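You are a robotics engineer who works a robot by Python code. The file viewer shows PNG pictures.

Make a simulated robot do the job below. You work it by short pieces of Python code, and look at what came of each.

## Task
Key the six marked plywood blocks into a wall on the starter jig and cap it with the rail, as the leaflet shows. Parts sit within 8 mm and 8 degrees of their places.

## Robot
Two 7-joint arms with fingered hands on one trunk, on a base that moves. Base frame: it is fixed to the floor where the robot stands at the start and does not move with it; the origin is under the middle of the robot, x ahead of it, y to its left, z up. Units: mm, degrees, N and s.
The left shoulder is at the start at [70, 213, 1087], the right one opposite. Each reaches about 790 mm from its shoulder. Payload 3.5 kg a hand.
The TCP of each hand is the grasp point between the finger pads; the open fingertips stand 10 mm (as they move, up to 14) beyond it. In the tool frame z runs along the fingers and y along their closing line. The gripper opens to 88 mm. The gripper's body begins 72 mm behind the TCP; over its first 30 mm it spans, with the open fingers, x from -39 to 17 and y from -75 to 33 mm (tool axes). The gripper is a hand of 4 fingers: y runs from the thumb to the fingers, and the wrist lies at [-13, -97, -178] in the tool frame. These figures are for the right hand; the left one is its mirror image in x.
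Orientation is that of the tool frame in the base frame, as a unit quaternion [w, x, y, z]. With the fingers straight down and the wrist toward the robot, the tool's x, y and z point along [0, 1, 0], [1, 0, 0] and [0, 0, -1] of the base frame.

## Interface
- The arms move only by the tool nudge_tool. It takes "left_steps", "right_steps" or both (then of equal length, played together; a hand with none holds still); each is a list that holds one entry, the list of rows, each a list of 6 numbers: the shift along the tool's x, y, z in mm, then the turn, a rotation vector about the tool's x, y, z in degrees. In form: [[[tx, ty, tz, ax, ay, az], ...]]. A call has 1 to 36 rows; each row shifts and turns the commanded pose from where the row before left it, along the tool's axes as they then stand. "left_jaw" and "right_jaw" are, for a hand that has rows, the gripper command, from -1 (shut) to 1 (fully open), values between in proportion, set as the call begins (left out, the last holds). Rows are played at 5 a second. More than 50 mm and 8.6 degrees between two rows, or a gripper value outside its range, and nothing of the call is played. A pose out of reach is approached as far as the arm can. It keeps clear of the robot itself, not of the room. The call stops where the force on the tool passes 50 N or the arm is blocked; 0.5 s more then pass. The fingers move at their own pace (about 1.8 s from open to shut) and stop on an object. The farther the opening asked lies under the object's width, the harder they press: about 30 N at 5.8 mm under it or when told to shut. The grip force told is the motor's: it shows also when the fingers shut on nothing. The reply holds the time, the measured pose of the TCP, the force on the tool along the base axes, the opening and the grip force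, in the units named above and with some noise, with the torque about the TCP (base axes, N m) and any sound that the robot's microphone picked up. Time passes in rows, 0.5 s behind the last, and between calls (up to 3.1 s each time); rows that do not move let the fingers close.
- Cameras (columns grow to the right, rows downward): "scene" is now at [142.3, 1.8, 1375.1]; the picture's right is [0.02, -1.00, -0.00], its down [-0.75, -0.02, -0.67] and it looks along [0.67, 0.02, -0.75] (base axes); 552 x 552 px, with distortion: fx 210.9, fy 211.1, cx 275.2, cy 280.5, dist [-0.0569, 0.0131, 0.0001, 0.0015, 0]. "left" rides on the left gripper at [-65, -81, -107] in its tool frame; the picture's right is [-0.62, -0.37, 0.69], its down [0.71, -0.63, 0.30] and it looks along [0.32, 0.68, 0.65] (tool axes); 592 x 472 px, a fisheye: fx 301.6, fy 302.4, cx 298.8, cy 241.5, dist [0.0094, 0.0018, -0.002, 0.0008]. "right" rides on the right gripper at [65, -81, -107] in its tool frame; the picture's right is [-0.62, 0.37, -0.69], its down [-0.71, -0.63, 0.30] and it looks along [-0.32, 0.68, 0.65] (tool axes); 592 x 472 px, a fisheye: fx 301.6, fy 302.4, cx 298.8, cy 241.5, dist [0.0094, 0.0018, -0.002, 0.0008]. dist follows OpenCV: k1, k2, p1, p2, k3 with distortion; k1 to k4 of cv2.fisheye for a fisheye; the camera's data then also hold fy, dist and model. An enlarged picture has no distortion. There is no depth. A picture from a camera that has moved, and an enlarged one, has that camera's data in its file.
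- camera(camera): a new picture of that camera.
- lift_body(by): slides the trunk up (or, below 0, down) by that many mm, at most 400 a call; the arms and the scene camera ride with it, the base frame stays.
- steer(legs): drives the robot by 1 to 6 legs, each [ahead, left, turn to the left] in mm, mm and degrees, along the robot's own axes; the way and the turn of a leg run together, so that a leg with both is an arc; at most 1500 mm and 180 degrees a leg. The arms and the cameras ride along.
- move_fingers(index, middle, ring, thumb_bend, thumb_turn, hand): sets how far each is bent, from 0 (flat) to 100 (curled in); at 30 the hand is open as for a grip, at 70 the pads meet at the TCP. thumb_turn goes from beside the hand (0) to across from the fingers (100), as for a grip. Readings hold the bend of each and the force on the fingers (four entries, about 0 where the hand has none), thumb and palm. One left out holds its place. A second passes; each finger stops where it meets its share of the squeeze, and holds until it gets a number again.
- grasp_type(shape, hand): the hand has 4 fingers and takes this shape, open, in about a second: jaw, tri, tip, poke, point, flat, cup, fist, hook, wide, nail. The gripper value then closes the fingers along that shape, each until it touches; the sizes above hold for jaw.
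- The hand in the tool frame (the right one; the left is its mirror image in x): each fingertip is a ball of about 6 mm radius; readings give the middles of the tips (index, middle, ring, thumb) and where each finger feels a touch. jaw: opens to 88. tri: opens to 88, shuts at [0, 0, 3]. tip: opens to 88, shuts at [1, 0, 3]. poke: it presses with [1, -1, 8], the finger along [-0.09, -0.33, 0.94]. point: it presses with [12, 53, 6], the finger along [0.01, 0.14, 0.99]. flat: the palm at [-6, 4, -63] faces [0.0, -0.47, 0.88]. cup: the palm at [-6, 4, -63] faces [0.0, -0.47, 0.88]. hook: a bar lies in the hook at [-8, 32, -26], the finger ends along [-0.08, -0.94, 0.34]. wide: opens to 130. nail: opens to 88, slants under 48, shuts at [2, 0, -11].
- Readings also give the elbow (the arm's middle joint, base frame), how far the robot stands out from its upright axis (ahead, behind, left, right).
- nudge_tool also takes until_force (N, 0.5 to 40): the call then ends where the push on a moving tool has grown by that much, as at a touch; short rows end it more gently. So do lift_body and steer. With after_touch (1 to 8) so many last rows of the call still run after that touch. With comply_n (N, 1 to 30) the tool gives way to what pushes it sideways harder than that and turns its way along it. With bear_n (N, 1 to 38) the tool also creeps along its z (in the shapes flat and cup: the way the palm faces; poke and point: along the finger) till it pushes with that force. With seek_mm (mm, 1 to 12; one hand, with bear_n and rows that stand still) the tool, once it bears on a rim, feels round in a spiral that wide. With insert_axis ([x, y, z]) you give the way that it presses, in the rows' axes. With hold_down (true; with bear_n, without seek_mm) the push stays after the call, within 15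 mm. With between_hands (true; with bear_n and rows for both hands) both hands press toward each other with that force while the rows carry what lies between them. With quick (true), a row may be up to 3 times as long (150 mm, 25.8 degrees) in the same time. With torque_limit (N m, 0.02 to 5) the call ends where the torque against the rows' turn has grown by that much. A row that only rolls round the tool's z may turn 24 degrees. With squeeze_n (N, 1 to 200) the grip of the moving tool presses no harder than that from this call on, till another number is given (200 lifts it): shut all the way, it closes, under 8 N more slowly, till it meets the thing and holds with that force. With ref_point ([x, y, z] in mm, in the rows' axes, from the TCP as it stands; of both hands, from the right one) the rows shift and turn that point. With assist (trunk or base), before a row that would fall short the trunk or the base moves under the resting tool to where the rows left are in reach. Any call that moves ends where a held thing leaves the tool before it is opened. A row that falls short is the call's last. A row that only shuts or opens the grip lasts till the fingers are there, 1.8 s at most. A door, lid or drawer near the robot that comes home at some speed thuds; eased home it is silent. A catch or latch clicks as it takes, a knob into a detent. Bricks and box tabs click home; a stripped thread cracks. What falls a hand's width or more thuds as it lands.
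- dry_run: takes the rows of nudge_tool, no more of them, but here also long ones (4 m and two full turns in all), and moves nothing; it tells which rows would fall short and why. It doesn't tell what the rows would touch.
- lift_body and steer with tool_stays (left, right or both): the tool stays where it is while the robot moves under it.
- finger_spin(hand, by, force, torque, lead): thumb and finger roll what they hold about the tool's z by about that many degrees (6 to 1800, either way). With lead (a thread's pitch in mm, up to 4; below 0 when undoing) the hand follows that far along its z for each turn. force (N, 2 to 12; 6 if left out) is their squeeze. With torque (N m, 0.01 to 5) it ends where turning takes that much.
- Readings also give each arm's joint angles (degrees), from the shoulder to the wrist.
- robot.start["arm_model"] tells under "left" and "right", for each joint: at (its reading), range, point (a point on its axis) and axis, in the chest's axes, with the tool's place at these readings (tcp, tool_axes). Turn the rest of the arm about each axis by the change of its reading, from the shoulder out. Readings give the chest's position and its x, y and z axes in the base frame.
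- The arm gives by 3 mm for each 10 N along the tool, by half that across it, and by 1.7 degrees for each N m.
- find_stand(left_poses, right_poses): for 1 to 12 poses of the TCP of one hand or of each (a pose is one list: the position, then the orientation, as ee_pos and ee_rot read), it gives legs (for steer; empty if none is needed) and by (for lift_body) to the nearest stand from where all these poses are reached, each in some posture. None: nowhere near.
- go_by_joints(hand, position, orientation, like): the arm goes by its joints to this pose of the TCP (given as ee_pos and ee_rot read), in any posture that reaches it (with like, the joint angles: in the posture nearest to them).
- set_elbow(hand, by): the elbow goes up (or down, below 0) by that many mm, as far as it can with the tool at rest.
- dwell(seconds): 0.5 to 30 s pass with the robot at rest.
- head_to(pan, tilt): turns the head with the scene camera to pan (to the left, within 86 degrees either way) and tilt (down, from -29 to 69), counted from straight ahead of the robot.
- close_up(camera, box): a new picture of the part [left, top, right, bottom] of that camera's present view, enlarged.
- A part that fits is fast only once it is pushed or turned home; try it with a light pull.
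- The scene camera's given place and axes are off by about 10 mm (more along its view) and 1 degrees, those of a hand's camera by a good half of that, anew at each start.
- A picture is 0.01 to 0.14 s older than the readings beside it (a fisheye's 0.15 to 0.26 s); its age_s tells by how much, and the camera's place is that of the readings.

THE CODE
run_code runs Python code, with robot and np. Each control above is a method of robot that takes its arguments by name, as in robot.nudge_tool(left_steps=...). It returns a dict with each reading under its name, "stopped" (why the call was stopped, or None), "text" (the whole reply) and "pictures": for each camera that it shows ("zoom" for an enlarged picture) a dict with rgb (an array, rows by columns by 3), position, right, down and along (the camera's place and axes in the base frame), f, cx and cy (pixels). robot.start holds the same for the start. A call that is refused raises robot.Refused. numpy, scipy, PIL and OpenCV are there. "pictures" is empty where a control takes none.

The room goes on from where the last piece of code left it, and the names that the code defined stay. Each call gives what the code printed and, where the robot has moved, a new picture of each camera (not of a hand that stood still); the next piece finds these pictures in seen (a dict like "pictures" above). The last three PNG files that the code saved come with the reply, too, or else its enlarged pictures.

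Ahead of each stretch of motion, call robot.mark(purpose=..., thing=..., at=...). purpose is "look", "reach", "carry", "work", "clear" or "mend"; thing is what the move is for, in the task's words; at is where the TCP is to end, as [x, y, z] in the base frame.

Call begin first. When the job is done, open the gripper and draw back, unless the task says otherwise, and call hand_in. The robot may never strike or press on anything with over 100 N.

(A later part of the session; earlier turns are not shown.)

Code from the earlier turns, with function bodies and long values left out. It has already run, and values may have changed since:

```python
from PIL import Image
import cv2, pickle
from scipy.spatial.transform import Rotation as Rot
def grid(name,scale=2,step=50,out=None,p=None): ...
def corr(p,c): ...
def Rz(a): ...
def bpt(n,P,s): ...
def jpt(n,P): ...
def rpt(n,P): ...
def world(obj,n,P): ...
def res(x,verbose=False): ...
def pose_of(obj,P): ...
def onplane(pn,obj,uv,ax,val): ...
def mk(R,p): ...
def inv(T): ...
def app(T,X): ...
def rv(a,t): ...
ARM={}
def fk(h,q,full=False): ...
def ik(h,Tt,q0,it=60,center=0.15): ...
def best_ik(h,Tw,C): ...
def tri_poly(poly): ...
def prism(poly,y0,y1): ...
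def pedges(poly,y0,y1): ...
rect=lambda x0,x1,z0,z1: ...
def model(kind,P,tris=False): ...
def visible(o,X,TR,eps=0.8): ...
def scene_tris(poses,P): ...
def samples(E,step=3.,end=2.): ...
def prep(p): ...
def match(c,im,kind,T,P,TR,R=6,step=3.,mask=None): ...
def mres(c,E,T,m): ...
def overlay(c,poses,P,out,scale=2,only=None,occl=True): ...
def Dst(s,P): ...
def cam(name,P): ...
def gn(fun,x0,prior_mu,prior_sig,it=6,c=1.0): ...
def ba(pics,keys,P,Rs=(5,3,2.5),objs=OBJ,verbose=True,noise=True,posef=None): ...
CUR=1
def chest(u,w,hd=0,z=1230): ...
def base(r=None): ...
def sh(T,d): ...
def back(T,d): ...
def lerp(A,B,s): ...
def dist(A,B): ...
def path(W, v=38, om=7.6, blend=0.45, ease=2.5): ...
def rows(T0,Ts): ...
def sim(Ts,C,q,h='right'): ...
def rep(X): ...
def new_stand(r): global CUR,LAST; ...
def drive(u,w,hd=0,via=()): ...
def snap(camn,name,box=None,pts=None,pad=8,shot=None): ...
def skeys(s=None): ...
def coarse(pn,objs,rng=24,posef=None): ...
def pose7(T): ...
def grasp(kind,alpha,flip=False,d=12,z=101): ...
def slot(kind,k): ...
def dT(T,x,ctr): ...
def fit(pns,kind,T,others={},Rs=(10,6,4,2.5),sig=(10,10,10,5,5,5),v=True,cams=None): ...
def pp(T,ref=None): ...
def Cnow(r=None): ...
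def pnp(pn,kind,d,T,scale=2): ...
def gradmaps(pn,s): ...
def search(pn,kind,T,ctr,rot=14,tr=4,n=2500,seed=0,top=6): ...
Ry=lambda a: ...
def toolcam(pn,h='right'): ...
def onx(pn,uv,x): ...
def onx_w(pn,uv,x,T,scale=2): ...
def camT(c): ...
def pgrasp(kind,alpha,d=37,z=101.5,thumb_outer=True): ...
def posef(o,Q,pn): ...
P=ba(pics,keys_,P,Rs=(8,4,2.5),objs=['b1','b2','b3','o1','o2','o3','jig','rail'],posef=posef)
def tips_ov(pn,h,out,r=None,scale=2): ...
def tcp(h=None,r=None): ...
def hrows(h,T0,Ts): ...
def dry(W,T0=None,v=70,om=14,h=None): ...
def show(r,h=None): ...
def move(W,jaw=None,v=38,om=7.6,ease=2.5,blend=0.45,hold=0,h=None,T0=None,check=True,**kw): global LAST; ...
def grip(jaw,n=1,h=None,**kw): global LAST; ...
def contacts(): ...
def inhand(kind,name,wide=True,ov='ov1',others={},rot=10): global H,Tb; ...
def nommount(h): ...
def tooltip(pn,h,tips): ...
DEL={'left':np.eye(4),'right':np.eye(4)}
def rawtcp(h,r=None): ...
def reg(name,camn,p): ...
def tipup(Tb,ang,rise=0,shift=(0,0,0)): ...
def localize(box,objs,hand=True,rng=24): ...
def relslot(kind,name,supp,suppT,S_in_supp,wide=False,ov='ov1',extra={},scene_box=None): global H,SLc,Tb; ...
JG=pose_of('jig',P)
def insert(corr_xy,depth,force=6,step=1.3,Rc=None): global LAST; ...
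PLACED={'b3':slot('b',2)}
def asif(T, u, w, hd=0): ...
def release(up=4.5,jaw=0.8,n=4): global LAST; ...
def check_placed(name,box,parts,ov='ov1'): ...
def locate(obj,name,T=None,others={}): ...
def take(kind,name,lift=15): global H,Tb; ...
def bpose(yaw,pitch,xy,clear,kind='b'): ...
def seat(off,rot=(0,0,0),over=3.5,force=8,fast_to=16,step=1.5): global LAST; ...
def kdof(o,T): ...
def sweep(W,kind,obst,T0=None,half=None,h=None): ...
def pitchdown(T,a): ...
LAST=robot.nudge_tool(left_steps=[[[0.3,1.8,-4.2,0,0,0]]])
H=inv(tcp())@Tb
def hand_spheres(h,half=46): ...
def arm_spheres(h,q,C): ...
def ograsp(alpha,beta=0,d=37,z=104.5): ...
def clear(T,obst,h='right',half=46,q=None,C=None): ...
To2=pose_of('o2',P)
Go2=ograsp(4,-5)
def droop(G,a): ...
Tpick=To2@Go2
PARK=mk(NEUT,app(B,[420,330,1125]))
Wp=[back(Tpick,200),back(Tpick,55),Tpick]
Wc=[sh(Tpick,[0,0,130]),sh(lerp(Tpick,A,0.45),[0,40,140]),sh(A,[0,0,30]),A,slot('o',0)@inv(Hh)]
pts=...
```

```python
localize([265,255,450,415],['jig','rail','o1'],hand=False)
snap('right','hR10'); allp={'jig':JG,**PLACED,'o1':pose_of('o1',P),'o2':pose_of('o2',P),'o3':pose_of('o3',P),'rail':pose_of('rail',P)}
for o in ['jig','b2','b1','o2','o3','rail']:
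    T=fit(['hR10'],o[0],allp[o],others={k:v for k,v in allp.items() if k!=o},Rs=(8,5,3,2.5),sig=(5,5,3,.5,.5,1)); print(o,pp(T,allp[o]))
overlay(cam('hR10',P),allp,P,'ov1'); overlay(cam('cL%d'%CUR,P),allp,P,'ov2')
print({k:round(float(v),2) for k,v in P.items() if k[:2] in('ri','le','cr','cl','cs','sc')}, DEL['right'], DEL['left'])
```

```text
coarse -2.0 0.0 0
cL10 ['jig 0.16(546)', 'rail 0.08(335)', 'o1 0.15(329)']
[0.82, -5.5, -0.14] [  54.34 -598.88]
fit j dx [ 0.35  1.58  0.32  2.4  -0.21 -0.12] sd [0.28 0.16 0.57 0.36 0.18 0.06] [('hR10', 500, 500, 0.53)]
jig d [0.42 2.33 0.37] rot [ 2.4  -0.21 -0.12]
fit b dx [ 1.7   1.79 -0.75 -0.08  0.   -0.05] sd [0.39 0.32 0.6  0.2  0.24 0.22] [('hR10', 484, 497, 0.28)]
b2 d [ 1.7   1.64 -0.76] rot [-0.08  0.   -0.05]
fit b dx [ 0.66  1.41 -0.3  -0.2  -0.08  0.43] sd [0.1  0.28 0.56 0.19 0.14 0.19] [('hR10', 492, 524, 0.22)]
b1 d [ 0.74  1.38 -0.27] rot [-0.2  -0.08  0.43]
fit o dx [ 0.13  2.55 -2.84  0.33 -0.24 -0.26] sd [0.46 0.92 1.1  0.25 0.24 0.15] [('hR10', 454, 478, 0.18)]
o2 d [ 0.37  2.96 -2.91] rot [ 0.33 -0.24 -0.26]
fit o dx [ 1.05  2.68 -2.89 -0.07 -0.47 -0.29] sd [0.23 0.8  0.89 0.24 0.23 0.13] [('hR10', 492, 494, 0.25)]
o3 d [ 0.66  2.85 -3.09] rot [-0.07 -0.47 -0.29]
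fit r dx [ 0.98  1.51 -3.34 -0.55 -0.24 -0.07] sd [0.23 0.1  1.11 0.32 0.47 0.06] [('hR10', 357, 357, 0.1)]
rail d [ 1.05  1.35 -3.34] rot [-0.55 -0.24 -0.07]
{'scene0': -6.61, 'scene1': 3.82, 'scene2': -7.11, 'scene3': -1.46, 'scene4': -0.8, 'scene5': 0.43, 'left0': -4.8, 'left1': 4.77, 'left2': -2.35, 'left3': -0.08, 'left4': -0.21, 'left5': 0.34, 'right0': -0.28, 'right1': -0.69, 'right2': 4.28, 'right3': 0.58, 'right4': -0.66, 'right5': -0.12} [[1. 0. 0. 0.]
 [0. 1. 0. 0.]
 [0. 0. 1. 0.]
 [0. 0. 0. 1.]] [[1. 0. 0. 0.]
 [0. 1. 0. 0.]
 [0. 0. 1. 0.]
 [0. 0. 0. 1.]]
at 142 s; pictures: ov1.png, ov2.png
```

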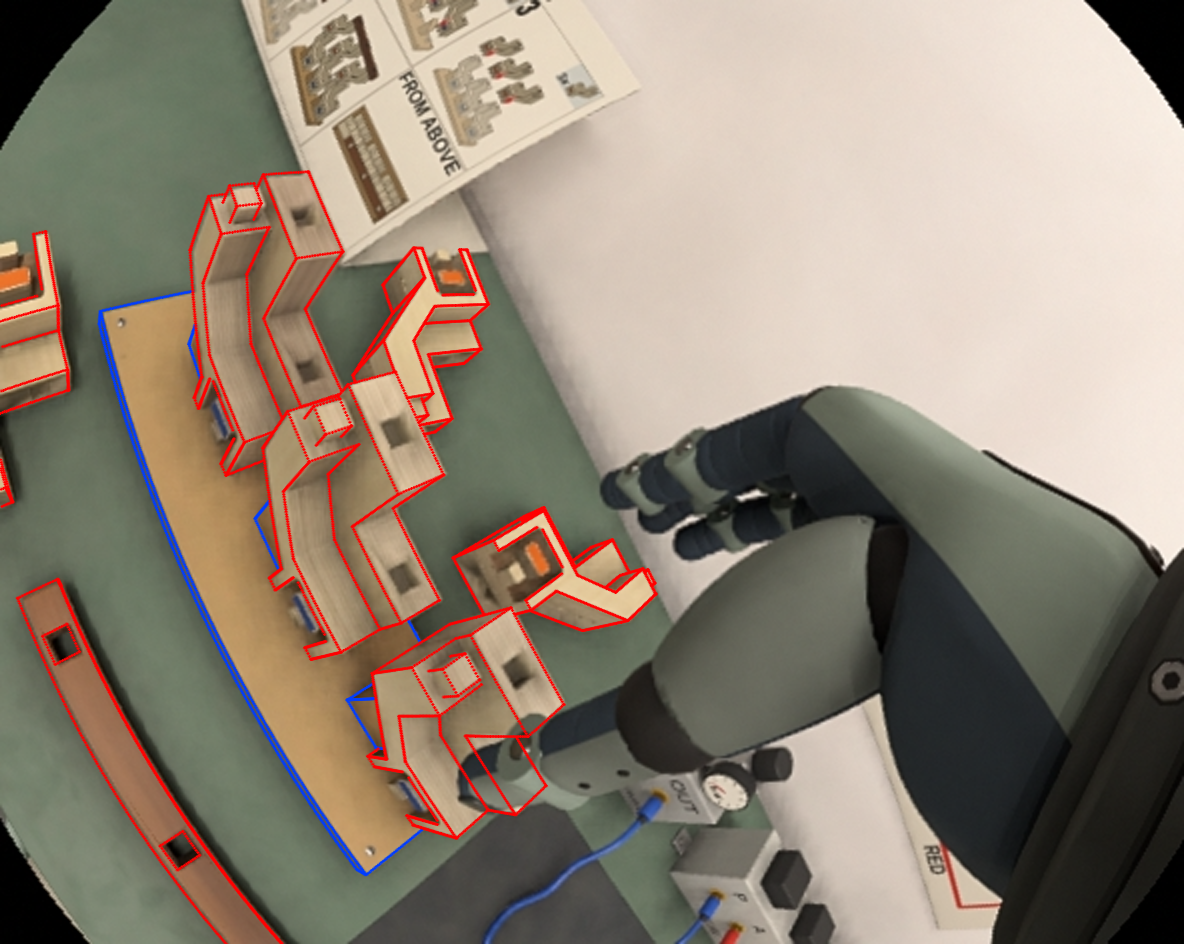

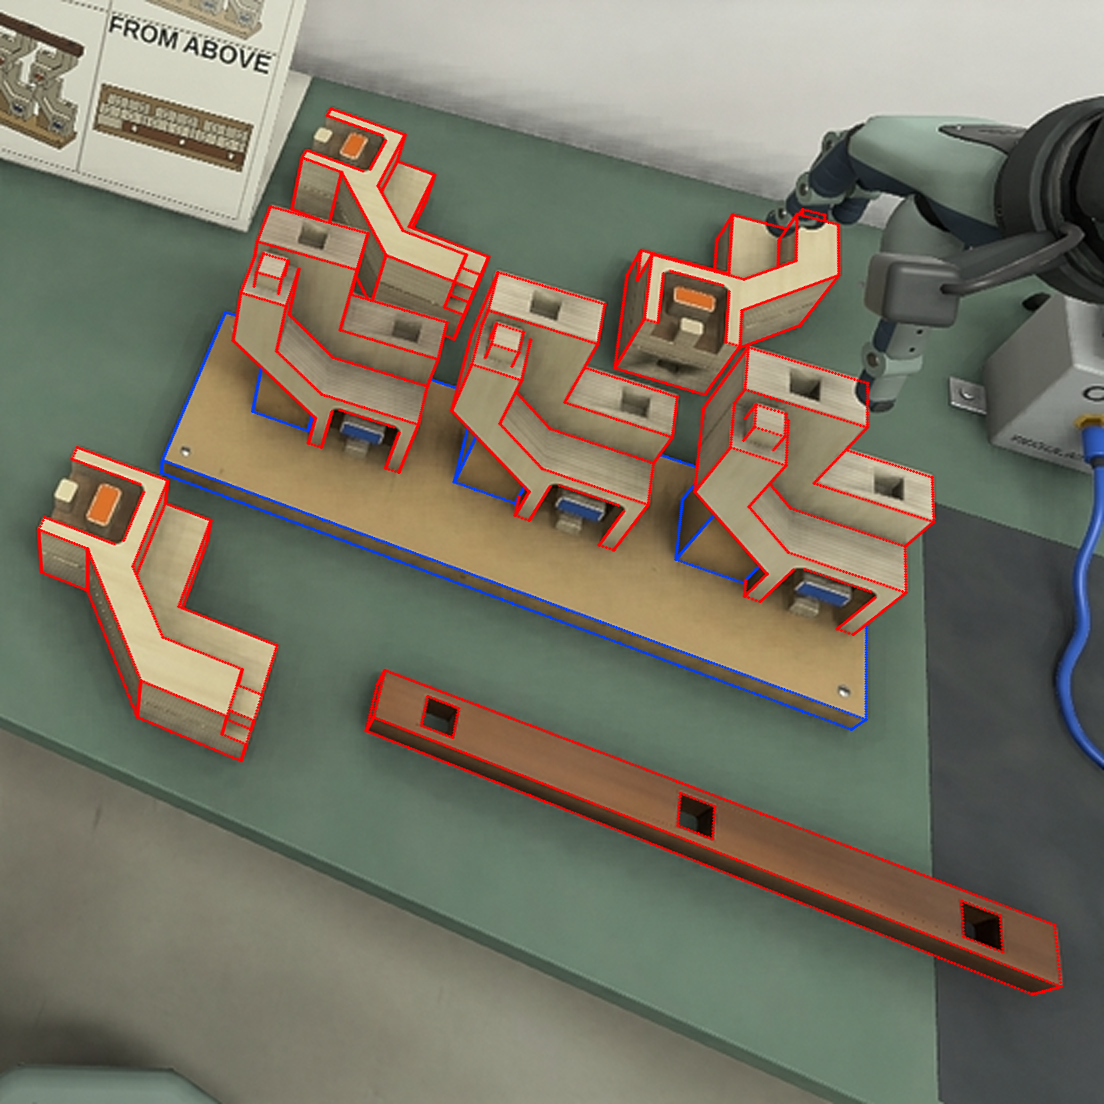

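```python
G=Go2; Tb=sh(To2,[0,1,0]); Tg=Tb@G
Wp=[back(Tg,215),back(Tg,62)]
obst={**PLACED,'o2':To2,'o3':pose_of('o3',P)}
print(sweep(Wp,None,obst), dry(Wp+[Tg]))
robot.mark(purpose='reach',thing='first orange block, behind the blue row',at=rep(Tg[:3,3]))
r=move(Wp,jaw=0.8,v=36,hold=2)
if r:
    Tb=locate('o2','pg_o2',To2,others=PLACED); Tg=Tb@G
    print('goal in tool',app(inv(tcp()),Tg[:3,3]),dist(tcp(),Tg))
    q=np.array(LAST['right_joint angles']); q2,_,_,m=ik('right',inv(Cnow())@Tg,q,it=10,center=0)
    print(q2,m,clear(Tg,obst,q=q2,C=Cnow()),'elbow',app(Dst(CUR,P),LAST['right_elbow']))
    overlay(cam('pg_o2',P),{'o2':Tb,**PLACED},P,'ov1')
```

```text
part,fingers,camera,body: {'b3': [999, 124, 214, 141], 'b1': [999, 72, 94, 50], 'b2': [999, 60, 47, 63], 'o2': [999, 24, 145, 77], 'o3': [999, 112, 236, 141]} 7 rows: every row is in reach
t 144.9 stop: None | tcp [  5.53 132.01 884.1 ] F [-0.18 -0.65 -0.2 ] Tq [ 0.03 -0.03  0.03] w 80.2 gf 0.1 meanF [-0.02  0.08  0.09]
  fingers [0.1, 0.1, 0.1, 0.1, 0.0, 0.0] tips [[5.0, 42.8, 4.5], [-8.4, 45.7, 3.4], [-23.1, 46.1, -0.1], [-1.5, -46.6, 1.9]] q [98.0, -1.0, 1.7, 48.6, 14.1, -18.5, 22.1] chest z 1226.5
  rows 15 err to goal [-1.25  2.94 -2.37] 0.17
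fit o dx [ 0.26  2.5  -2.62  0.04  0.02  0.15] sd [0.07 0.1  0.19 0.11 0.13 0.08] [('pg_o2', 364, 459, 0.15)]
o2 d [ 0.13  2.28 -2.56] rot [0.04 0.02 0.15]
goal in tool [-1.6  -1.09 62.26] (np.float64(62.28669928494191), np.float64(0.18689286841034164))
[ 85.01  -1.81   0.58  34.94  13.67 -19.36  22.7 ] 21.189010870371227 {'b3': [186, 211, 127, 129], 'b1': [81, 83, 14, 21], 'b2': [57, 22, 28, 36], 'o2': [0, 90, 13, 136], 'o3': [113, 206, 117, 186]} elbow [ 105.96 -183.37 1242.2 ]
at 145 s; pictures: scene, right, ov1.png
```

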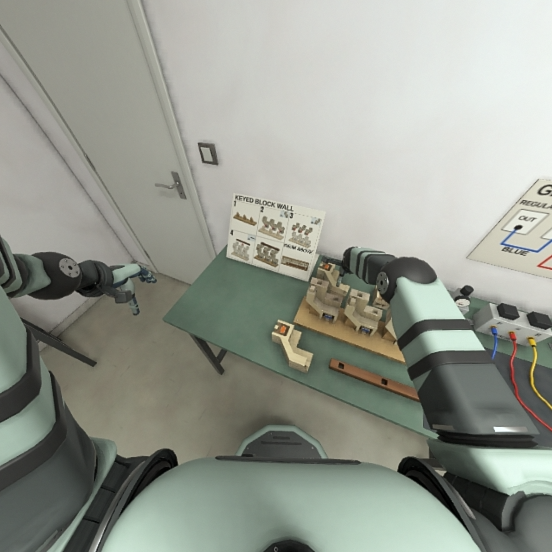

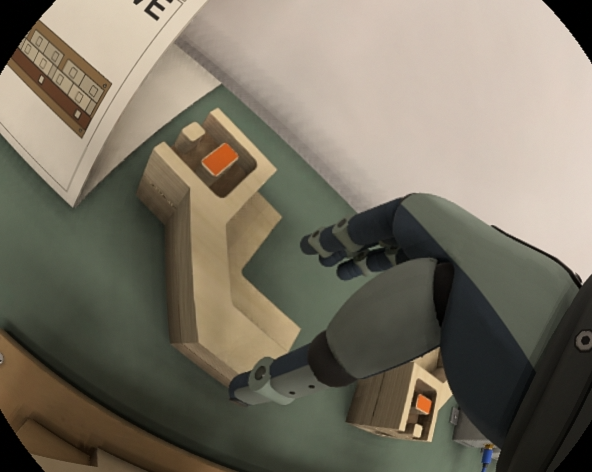

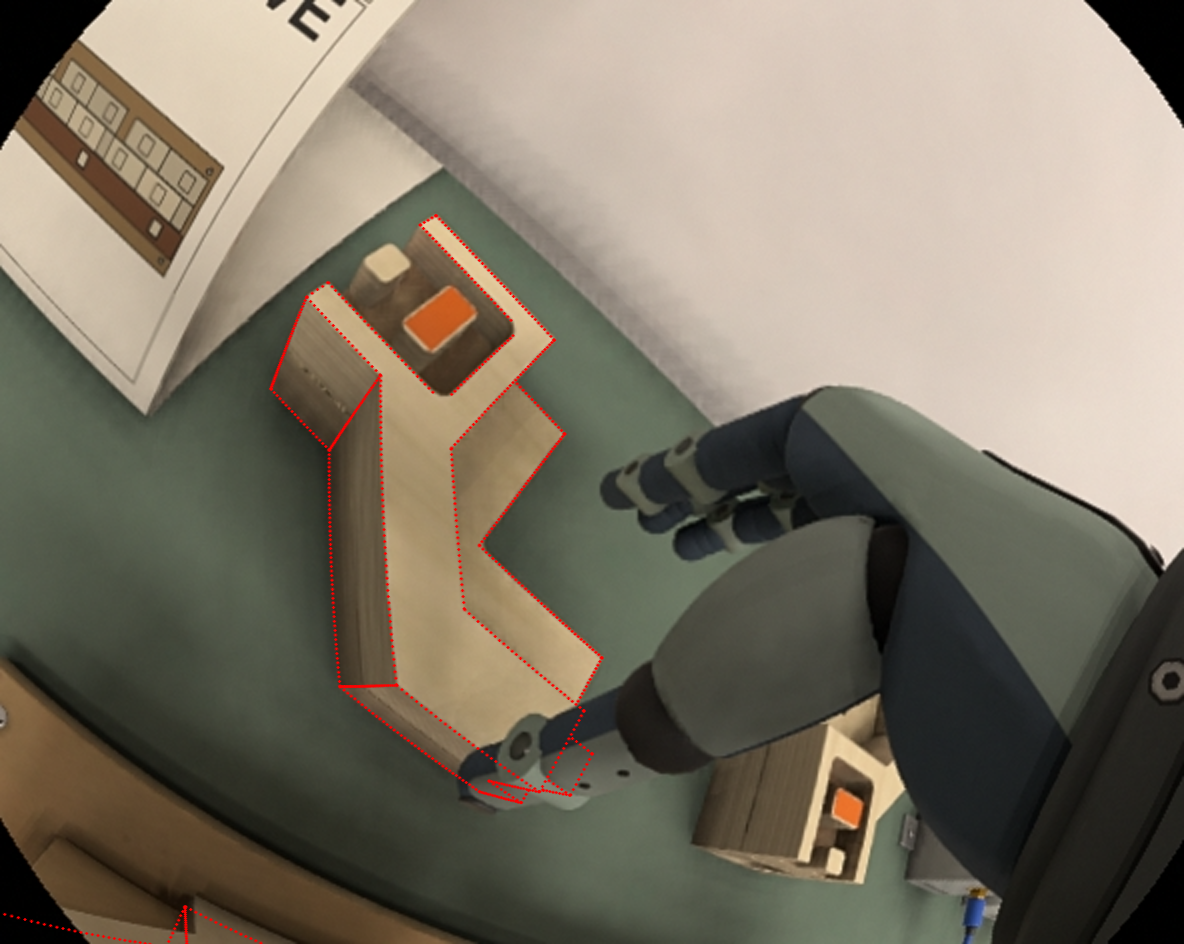

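```python
Tb=sh(Tb,[0,-0.5,0.8])
ok=take('o','ih_o2'); print(ok)
overlay(cam('ih_o2',P),{'o2':Tb},P,'ov1') if ok else None
```

```text
t 146.8 stop: None | tcp [  2.93 122.15 826.1 ] F [-0.07 -0.73  1.2 ] Tq [ 0.01 -0.01  0.01] w 79.9 gf 0.1 meanF 
  fingers [0.0, 0.0, 0.1, 0.0, 1.0, 0.0] tips [[5.0, 42.8, 4.5], [-8.4, 45.7, 3.4], [-23.1, 46.1, -0.1], [-0.3, -47.6, 1.7]] q [87.6, -1.8, 1.1, 39.3, 14.0, -17.6, 23.0] chest z 1226.5
   ['right_touch: [-, -, -, [1.8, -32.1, -30.6]]']
  rows 7 err to goal [ 0.69 -3.06  3.08] 0.19
CHECK
False
at 147 s; pictures: scene, right
```

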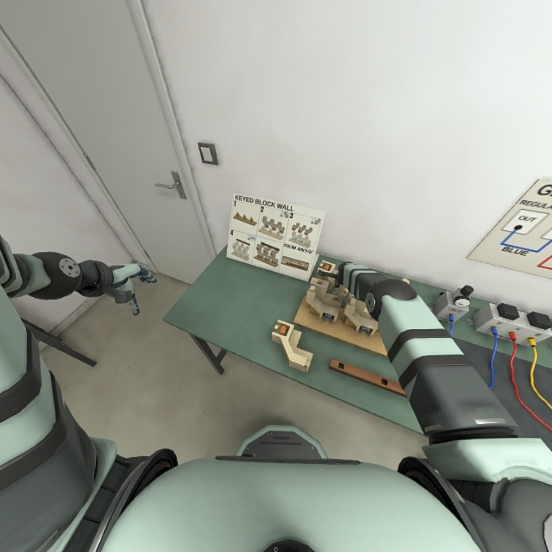

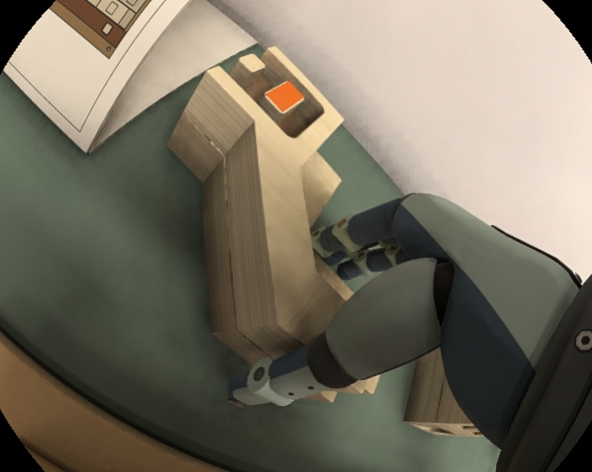

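```python
Hleft=H.copy()
print('left edge in tool',app(Hleft,[[-89.7,-29.5,z] for z in (75,90,105,120,135)]))
Tb1=locate('o2','pg_o2b',Tb,others=PLACED); Hn=inv(tcp())@Tb1
print('right edge in tool',app(Hn,[[89.7,-29.5,z] for z in (75,90,105,120,135)]))
print('contact in block',app(inv(Hn),[1.8,-32.1,-30.6]),'tips',app(inv(Hn),LAST['right_fingertips']))
print('goal in tool',app(inv(tcp()),(Tb1@G)[:3,3]))
r=robot.camera(camera='right'); 
print({k:v for k,v in r.items() if k.startswith('right')})
overlay(cam('pg_o2b',P),{'o2':Tb1},P,'ov1')
snap('right','z1',[220,230,460,420]); Image.fromarray(cv2.resize(cam('z1',P)['rgb'],None,fx=1.6,fy=1.6,interpolation=cv2.INTER_CUBIC)).save('ov2.png')
```

```text
left edge in tool [[-38.37 -27.99 -29.87]
 [-24.09 -27.42 -34.45]
 [ -9.82 -26.85 -39.02]
 [  4.46 -26.29 -43.59]
 [ 18.73 -25.72 -48.17]]
fit o dx [ 0.83 -1.36  0.13 -0.05 -0.03  0.08] sd [0.07 0.09 0.11 0.09 0.1  0.09] [('pg_o2b', 357, 443, 0.2)]
o2 d [ 0.77 -1.47  0.05] rot [-0.05 -0.03  0.08]
right edge in tool [[ 31.32 -30.88 -26.81]
 [ 16.36 -30.84 -27.84]
 [  1.39 -30.8  -28.86]
 [-13.57 -30.77 -29.89]
 [-28.54 -30.73 -30.91]]
contact in block [ 90.83 -31.37 104.71] tips [[ 19.3    9.93  99.3 ]
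 [ 16.42  10.   112.76]
 [ 15.84   7.55 127.66]
 [109.14  -0.5  104.56]]
goal in tool [-0.19  1.98  2.75]
{}
at 147 s; pictures: ov1.png, ov2.png
```

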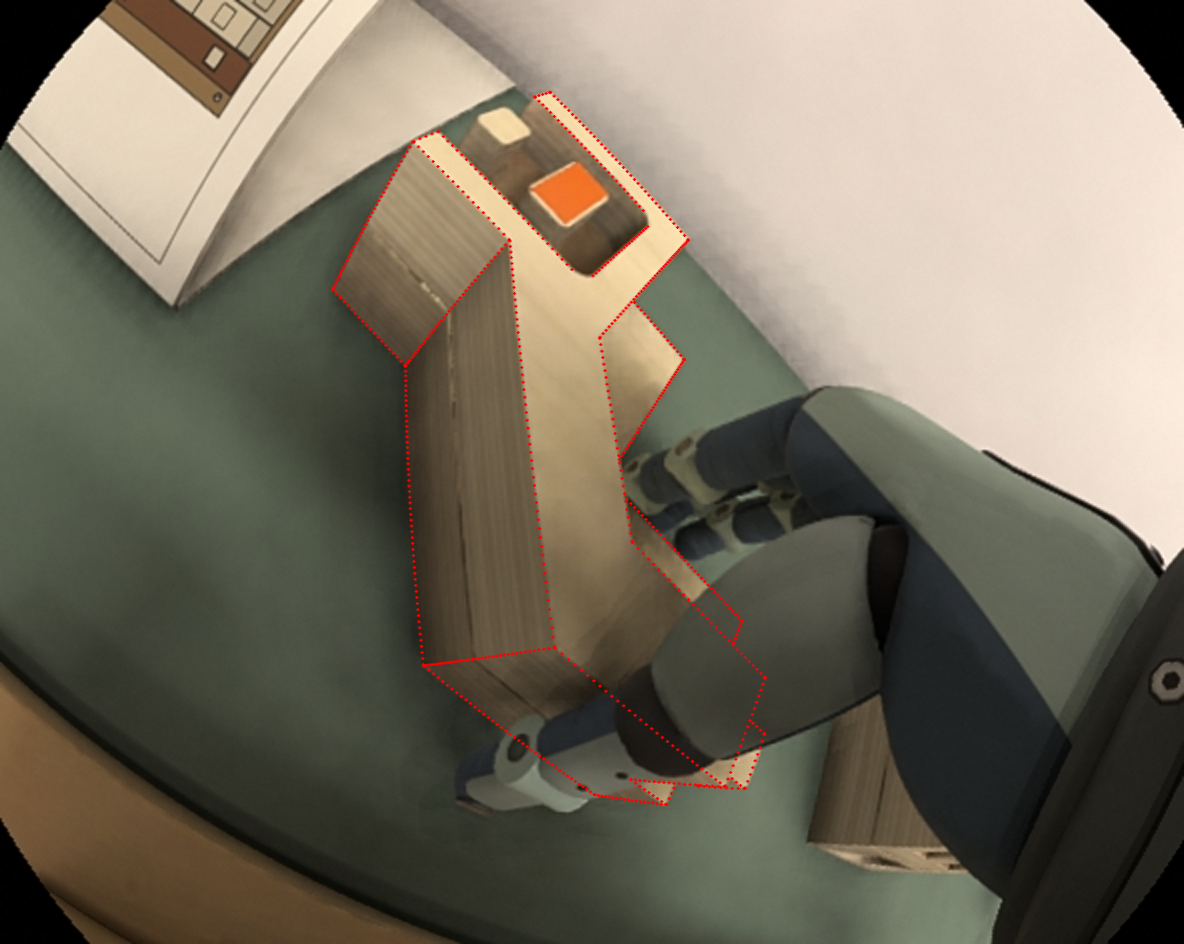

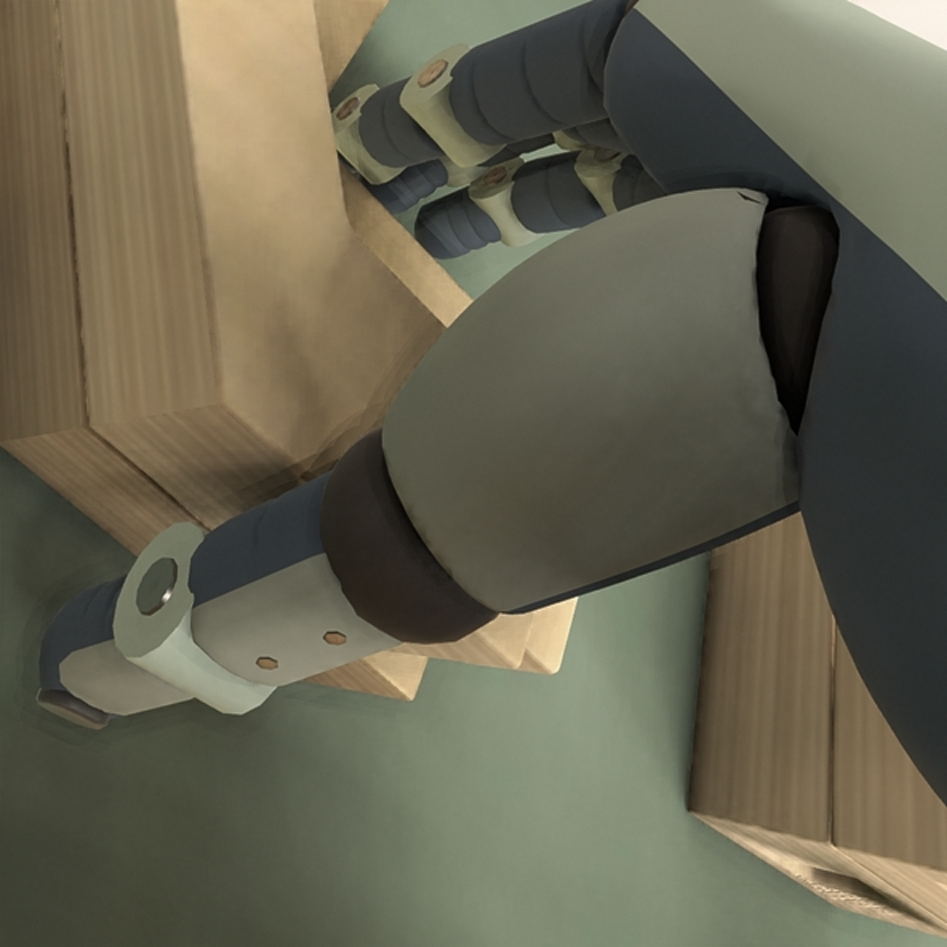

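```python
Tbc=Tb1@mk(np.eye(3),[1.0,-1.6,0])   # block as felt by the thumb
G=mk(np.eye(3),[3.2,0,0])@ograsp(3.5,-3.5,d=37.5); Tg=Tbc@G
print('goal in tool',app(inv(tcp()),Tg[:3,3]),dist(tcp(),Tg),'edge',app(inv(G),[89.7,-29.5,104.5]))
q=np.array(LAST['right_joint angles']); q2=ik('right',inv(Cnow())@Tg,q,it=10,center=0)[0]
print('now',clear(tcp(),PLACED,q=q,C=Cnow())); print('new',clear(Tg,PLACED,q=q2,C=Cnow()))
```

```text
goal in tool [-0.2  -2.29  2.81] (np.float64(3.636200323096068), np.float64(1.6388816904299763)) edge [  2.08 -28.72 -33.96]
now {'b3': [183, 210, 127, 131], 'b1': [77, 82, 15, 27], 'b2': [53, 19, 29, 40]}
new {'b3': [183, 211, 127, 131], 'b1': [75, 80, 9, 22], 'b2': [50, 13, 23, 34]}
at 147 s; pictures: none, as the robot has not moved
```

```python
G=mk(np.eye(3),[2.6,0,0])@ograsp(3.5,-3.5,d=37.2); Tg=Tbc@G
r=move([Tg],v=3,om=2,ease=1)
if r and not r['stopped'] and np.linalg.norm(r['right_force'])<3.5:
    grip(-1,n=4); H=inv(tcp())@Tb1; inhand('o','ih_o2',wide=False)
```

```text
t 147.7 stop: None | tcp [  1.01 119.95 824.  ] F [ 0.41 -0.02 -0.2 ] Tq [-0.02  0.02 -0.02] w 80.9 gf 0.1 meanF 
  fingers [0.4, 0.0, 0.1, 0.0, 0.0, 0.1] tips [[5.5, 46.0, 2.9], [-8.6, 44.8, 3.4], [-23.2, 45.2, 0.7], [-0.6, -44.9, 3.9]] q [88.1, -2.5, 1.0, 41.9, 15.0, -14.1, 23.5] chest z 1226.5
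   ['right_touch: [[6.0, 36.4, -8.8], -, -, -]']
  rows 2 err to goal [-1.74 -0.27  0.21] 0.49
t 150.0 stop: None | tcp [  0.77 119.6  823.9 ] F [1.1  0.11 0.2 ] Tq [-0.01  0.04  0.09] w 47.4 gf 29.6 meanF [ 0.07 -0.03 -0.02]
  fingers [17.0, 8.9, 3.5, 0.1, 29.9, 0.1] tips [[5.0, 37.4, 4.7], [-10.1, 37.5, 3.2], [-23.1, 37.7, -0.2], [-0.5, -27.8, 1.8]] q [88.1, -2.4, 1.1, 41.8, 14.9, -14.2, 23.4] chest z 1226.5
   ['right_touch: [[4.9, 35.3, 3.6], [-10.0, 34.2, 2.8], [-23.2, 35.1, -0.8], [0.4, -25.0, 2.7]]']
fit o dx [-2.21  1.52  1.14 -0.04  0.16 -0.71] sd [0.07 0.13 0.14 0.09 0.1  0.1 ] [('ih_o2', 342, 439, 0.18)]
in-hand turn [0.01 0.19 0.7 ] | block p [-96.57 196.35 829.41] rot [-66.28  74.06 -73.95]
contacts [[30.4, 10.7, 99.8], [31.4, 10.8, 114.8], [30.1, 8.1, 128.1], [90.5, 6.5, 105.0]]
tips [[28.4, 11.9, 99.6], [28.1, 11.4, 114.8], [27.6, 8.8, 128.0], [93.2, 5.5, 106.0]]
at 150 s; pictures: scene, right, ov1.png
```

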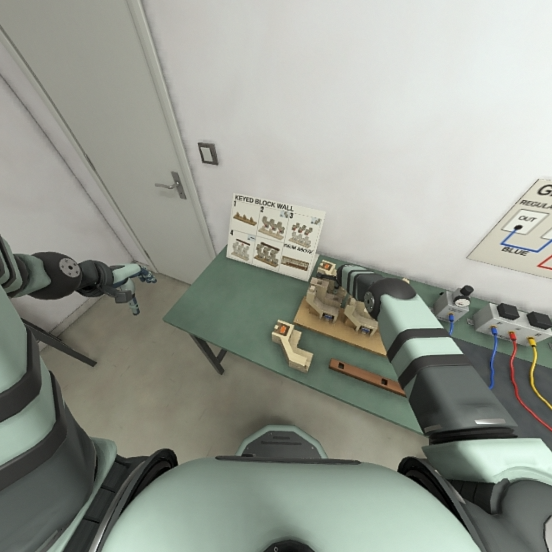

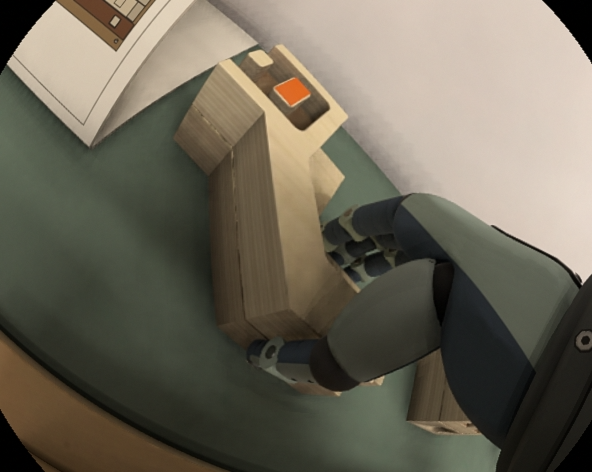

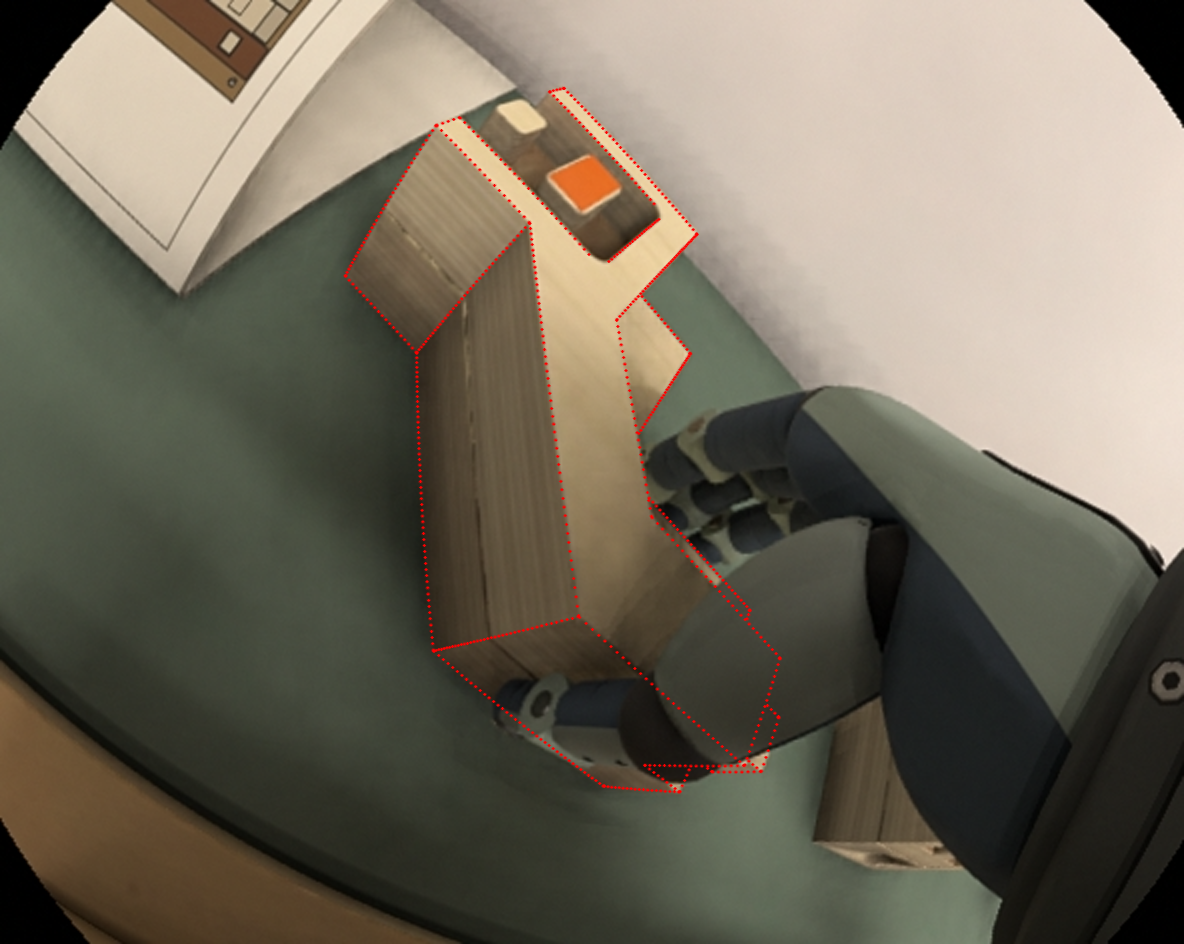

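```python
SL_=PLACED['b2']@mk(np.eye(3),[P['tx'],-30,P['h2']]); print(pp(SL_,slot('o',0)))
robot.mark(purpose='carry',thing='first orange block onto the left blue tenon',at=rep((SL_@inv(H))[:3,3]))
T0=tcp(); r=move([sh(T0,[0,3,28])],v=9,hold=1)
inhand('o','ih_o2b',wide=True)
print('lowest',app(Tb,model('o',P).reshape(-1,3))[:,2].min())
```

```text
d [ 1.32 -2.25  0.8 ] rot [0.  0.  1.7]
t 151.5 stop: None | tcp [  1.4  124.81 850.8 ] F [-0.07  0.39 -2.9 ] Tq [-0.1  -0.1   0.02] w 46.9 gf 30.2 meanF 
  fingers [17.0, 9.0, 3.5, 0.1, 29.4, 0.0] tips [[5.0, 37.4, 4.7], [-10.1, 37.5, 3.2], [-23.1, 37.7, -0.2], [1.2, -28.2, 3.3]] q [93.2, -2.3, 1.5, 46.3, 15.2, -15.1, 23.0] chest z 1228.1
   ['right_touch: [[6.0, 35.5, 3.5], [-11.1, 35.2, 2.8], [-22.5, 34.3, -0.2], [0.6, -25.4, 2.7]]']
  rows 6 err to goal [ 0.64  2.21 -1.1 ] 0.5
fit o dx [-0.44 -0.38  1.1  -0.2  -0.78 -0.23] sd [0.07 0.12 0.15 0.08 0.1  0.09] [('ih_o2b', 381, 473, 0.19)]
in-hand turn [ 0.98 -8.33  0.81] | block p [-95.93 201.76 838.6 ] rot [-60.88  66.85 -79.33]
contacts [[29.8, 8.8, 98.8], [29.9, 11.7, 115.7], [30.5, 11.1, 127.5], [90.6, 6.7, 105.6]]
tips [[28.0, 10.3, 99.5], [27.6, 12.0, 114.6], [27.1, 11.4, 128.0], [93.4, 7.1, 105.0]]
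lowest 808.8152015657847
at 152 s; pictures: scene, right, ov1.png
```

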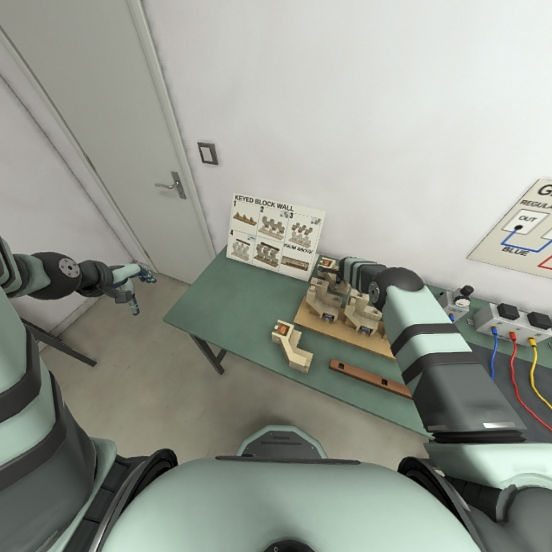

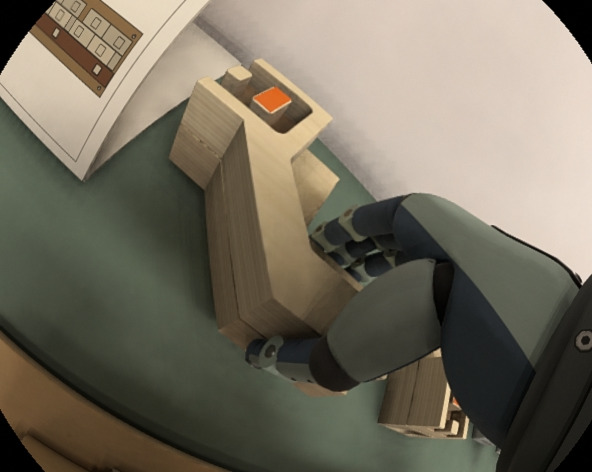

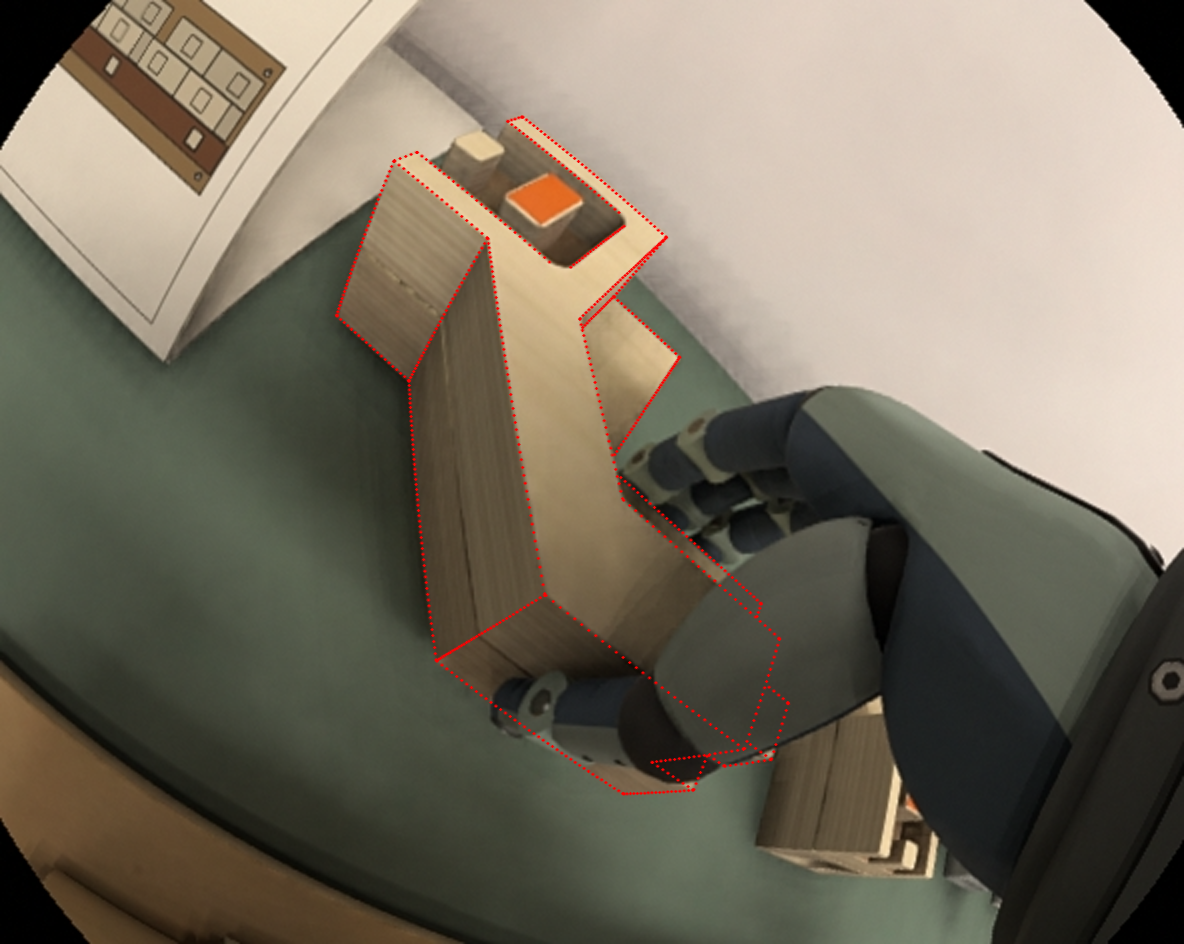

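```python
T0=tcp(); A=sh(SL_,[0,-2,29])@inv(H)
def at(f,p): T=lerp(T0,A,f).copy(); T[:3,3]=p; return T
Wc=[at(0,[3,128,950]),at(0.35,[3,115,1070]),at(0.85,[-8,40,1135]),sh(A,[0,0,38]),A]
obst={**PLACED,'o3':pose_of('o3',P)}
print(A[:3,3],dist(T0,A)); print(sweep(Wc[:-1],'o',obst)); print(sweep([A],'o',obst,T0=Wc[-2])); print(sweep([SL_@inv(H)],'o',obst,T0=A))
print(dry(Wc+[SL_@inv(H)],v=40,om=8))
Ts=path([T0]+Wc,v=28,om=6); q=np.array(LAST['right_joint angles'])
for T in Ts:
    q,ep,er,m=ik('right',inv(Cnow())@T,q,it=14,center=0.1); X=app(T@H,model('o',P).reshape(-1,3))
    print(T[:3,3].round(),q.round(),round(m),'min u,z',X[:,0].min().round(),X[:,2].min().round(),'max w',X[:,1].max().round(),min(min(v) for v in clear(T,PLACED,half=34,q=q,C=Cnow()).values()))
```

```text
[ -10.21  -42.09 1088.91] (np.float64(291.00651111838715), np.float64(121.41240715914087))
part,fingers,camera,body: {'b3': [156, 182, 190, 138], 'b1': [82, 72, 86, 30], 'b2': [53, 58, 23, 41], 'o3': [99, 116, 223, 130]}
part,fingers,camera,body: {'b3': [196, 194, 172, 205], 'b1': [93, 119, 138, 136], 'b2': [15, 111, 187, 148], 'o3': [267, 296, 327, 331]}
part,fingers,camera,body: {'b3': [183, 178, 157, 188], 'b1': [76, 91, 123, 110], 'b2': [0, 82, 176, 123], 'o3': [254, 274, 310, 310]}
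19 rows: right hand would fall short: row 19 (row 19: joint 5, 7 at its end (1 is at the shoulder); short by 10.0 mm and 0.0 degrees; another posture of the arm reaches the last pose; with assist the robot looks for a place from which the rows are in reach)
[  2. 125. 862.] [ 94.  -2.   2.  46.  16. -16.  22.] 21 min u,z -104.0 820.0 max w 233.0 26
[  2. 126. 884.] [ 98.  -2.   3.  50.  16. -16.  21.] 21 min u,z -103.0 842.0 max w 234.0 40
[  2. 127. 912.] [103.  -1.   4.  54.  17. -17.  20.] 22 min u,z -103.0 870.0 max w 234.0 61
[  3. 127. 940.] [107.  -1.   4.  58.  18. -16.  18.] 22 min u,z -104.0 898.0 max w 231.0 68
[  3. 125. 967.] [112.  -2.   4.  63.  19. -13.  15.] 21 min u,z -107.0 922.0 max w 225.0 74
[  3. 124. 989.] [116.  -3.   4.  68.  20. -10.  11.] 20 min u,z -113.0 940.0 max w 220.0 79
[   3.  122. 1007.] [119.  -4.   4.  72.  21.  -7.   7.] 19 min u,z -120.0 954.0 max w 218.0 83
[   3.  120. 1023.] [122.  -5.   4.  75.  21.  -3.   3.] 18 min u,z -126.0 967.0 max w 215.0 88
[   3.  117. 1038.] [125.  -5.   5.  79.  22.   1.  -1.] 18 min u,z -131.0 978.0 max w 211.0 94
[   2.  113. 1051.] [127.  -6.   6.  83.  23.   5.  -6.] 17 min u,z -135.0 987.0 max w 205.0 100
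[   2.  108. 1063.] [130.  -6.   7.  86.  24.  10. -10.] 17 min u,z -139.0 995.0 max w 197.0 105
[   1.  103. 1073.] [132.  -5.   8.  90.  24.  14. -15.] 18 min u,z -141.0 1001.0 max w 188.0 110
[   0.   97. 1082.] [134.  -5.   9.  94.  24.  19. -19.] 18 min u,z -143.0 1006.0 max w 179.0 115
[  -1.   90. 1090.] [135.  -4.  10.  97.  25.  24. -24.] 19 min u,z -144.0 1010.0 max w 168.0 120
[  -2.   83. 1097.] [137.  -3.  11. 101.  24.  29. -30.] 20 min u,z -144.0 1013.0 max w 156.0 124
[  -3.   76. 1104.] [138.  -2.  12. 104.  23.  33. -35.] 21 min u,z -143.0 1016.0 max w 144.0 129
[  -4.   69. 1110.] [139.  -1.  13. 107.  22.  38. -42.] 22 min u,z -141.0 1019.0 max w 131.0 134
[  -5.   60. 1116.] [140.   0.  13. 111.  19.  42. -49.] 23 min u,z -139.0 1022.0 max w 117.0 138
[  -6.   51. 1122.] [142.   1.  12. 114.  16.  46. -56.] 24 min u,z -135.0 1024.0 max w 102.0 138
[  -7.   40. 1126.] [143.   2.  11. 117.  10.  50. -65.] 25 min u,z -130.0 1027.0 max w 85.0 138
[  -8.   27. 1130.] [144.   3.   9. 121.   3.  53. -75.] 23 min u,z -125.0 1028.0 max w 66.0 140
[  -9.    9. 1132.] [145.   2.   7. 125.  -6.  57. -87.] 19 min u,z -118.0 1028.0 max w 42.0 144
[ -10.  -17. 1129.] [ 145.    1.    3.  130.  -20.   62. -102.] 14 min u,z -111.0 1023.0 max w 10.0 150
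[ -10.  -41. 1116.] [ 140.   -4.   -7.  133.  -51.   67. -128.] 11 min u,z -106.0 1009.0 max w -16.0 137
[ -10.  -42. 1097.] [ 132.   -5.  -10.  132.  -68.   69. -142.] 12 min u,z -106.0 991.0 max w -17.0 119
[ -10.  -42. 1089.] [ 129.   -5.  -11.  131.  -74.   70. -148.] 10 min u,z -106.0 983.0 max w -17.0 111
at 152 s; pictures: scene
```

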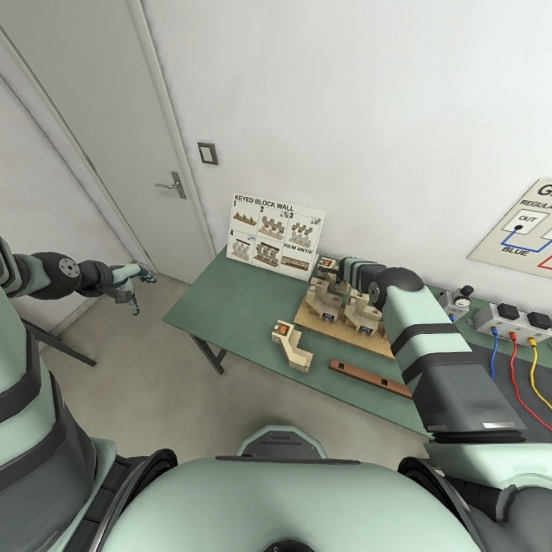

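```python
Tend=sh(SL_,[0,0,-5])@inv(H); Ret=pitchdown(sh(back(Tend,90),[0,0,50]),20)
from scipy.optimize import least_squares
def family(T,C,h='right'):
    Tt=inv(C)@T; out=[]
    for q2 in (-15,0,15,30,45,60,75,90):
        sols=[]
        for s in ([130,q2,10,128,30,80,-60],[130,q2,-10,128,-60,60,-130],[120,q2,50,128,60,50,-40],[120,q2,60,128,0,20,0]):
            s=np.array(s,float)
            def res(x):
                q=np.insert(x,1,q2); F=fk(h,q); return np.r_[F[:3,3]-Tt[:3,3],200*Rot.from_matrix(F[:3,:3]@Tt[:3,:3].T).as_rotvec()]
            o=least_squares(res,np.delete(s,1)); q=np.insert(o.x,1,q2)
            if o.cost<0.1 and not any(np.abs(q-x).max()<2 for x in sols): sols.append(q)
        lo,hi=ARM[h]['rg'].T
        for q in sols: print(q.round(),'margin',np.minimum(q-lo,hi-q).min().round(),'elbow',app(C,fk(h,q,True)[1][3]).round())
family(Tend,Cnow())
Ry=lambda a:Rot.from_euler('y',a,degrees=True).as_matrix(); Rx=lambda a:Rot.from_euler('x',a,degrees=True).as_matrix()
for e in ([0,0,0],[15,0,0],[-15,0,0],[0,15,0],[0,-15,0],[0,0,20],[0,0,-20]):
    W=[at(0,[3,128,950]),at(0.35,[3,115,1070]),at(0.85,[-8,40,1135]),sh(A,[0,0,38]),A,Tend]
    W[2]=mk(Rot.from_rotvec(np.radians(e)).as_matrix()@W[2][:3,:3],W[2][:3,3])
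    print(e,dry(W,v=36,om=7.6)[:150])
```

```text
[114. -15.  14. 125. 103.  84.  14.] margin -19.0 elbow [  43. -234. 1320.]
[ 114.  -15.  -22.  124. -106.   75. -166.] margin -22.0 elbow [  57. -223. 1319.]
[ 449.  -15.  168.  274. -172. -103.  -80.] margin -279.0 elbow [  38. -220. 1252.]
[109.   0.  28. 123. 120.  90.  10.] margin -36.0 elbow [ 101. -192. 1302.]
[ 117.    0.   -9.  126.  -92.   70. -171.] margin -8.0 elbow [ 121. -195. 1335.]
[101.  15.  46. 122. 133.  96.  -1.] margin -49.0 elbow [ 165. -164. 1263.]
[ 116.   15.    4.  127.  -81.   66. -179.] margin -7.0 elbow [ 189. -174. 1325.]
[ 110.   30.   18.  128.  -69.   61. -188.] margin -16.0 elbow [ 255. -166. 1293.]
[  97.   45.   40.  128.  -56.   57. -198.] margin -26.0 elbow [ 319. -173. 1234.]
[0, 0, 0] 21 rows: right hand would fall short: row 21 (row 21: joint 5, 7 at its end (1 is at the shoulder); short by 12.0 mm and 0.0 degrees; another posture 
[15, 0, 0] 21 rows: right hand would fall short: row 21 (row 21: joint 5, 7 at its end (1 is at the shoulder); short by 9.0 mm and 0.0 degrees; another posture o
[-15, 0, 0] 21 rows: right hand would fall short: row 21 (row 21: joint 5, 7 at its end (1 is at the shoulder); short by 12.0 mm and 0.0 degrees; another posture 
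[0, 15, 0] 21 rows: right hand would fall short: row 21 (row 21: joint 5, 7 at its end (1 is at the shoulder); short by 12.0 mm and 0.0 degrees; another posture 
[0, -15, 0] 21 rows: right hand would fall short: row 21 (row 21: joint 5, 7 at its end (1 is at the shoulder); short by 9.0 mm and 0.0 degrees; another posture o
[0, 0, 20] 22 rows: right hand would fall short: row 22 (row 22: joint 5, 7 at its end (1 is at the shoulder); short by 12.0 mm and 0.0 degrees; another posture 
[0, 0, -20] 21 rows: right hand would fall short: row 21 (row 21: joint 5, 7 at its end (1 is at the shoulder); short by 11.0 mm and 0.0 degrees; another posture
at 152 s; pictures: scene
```

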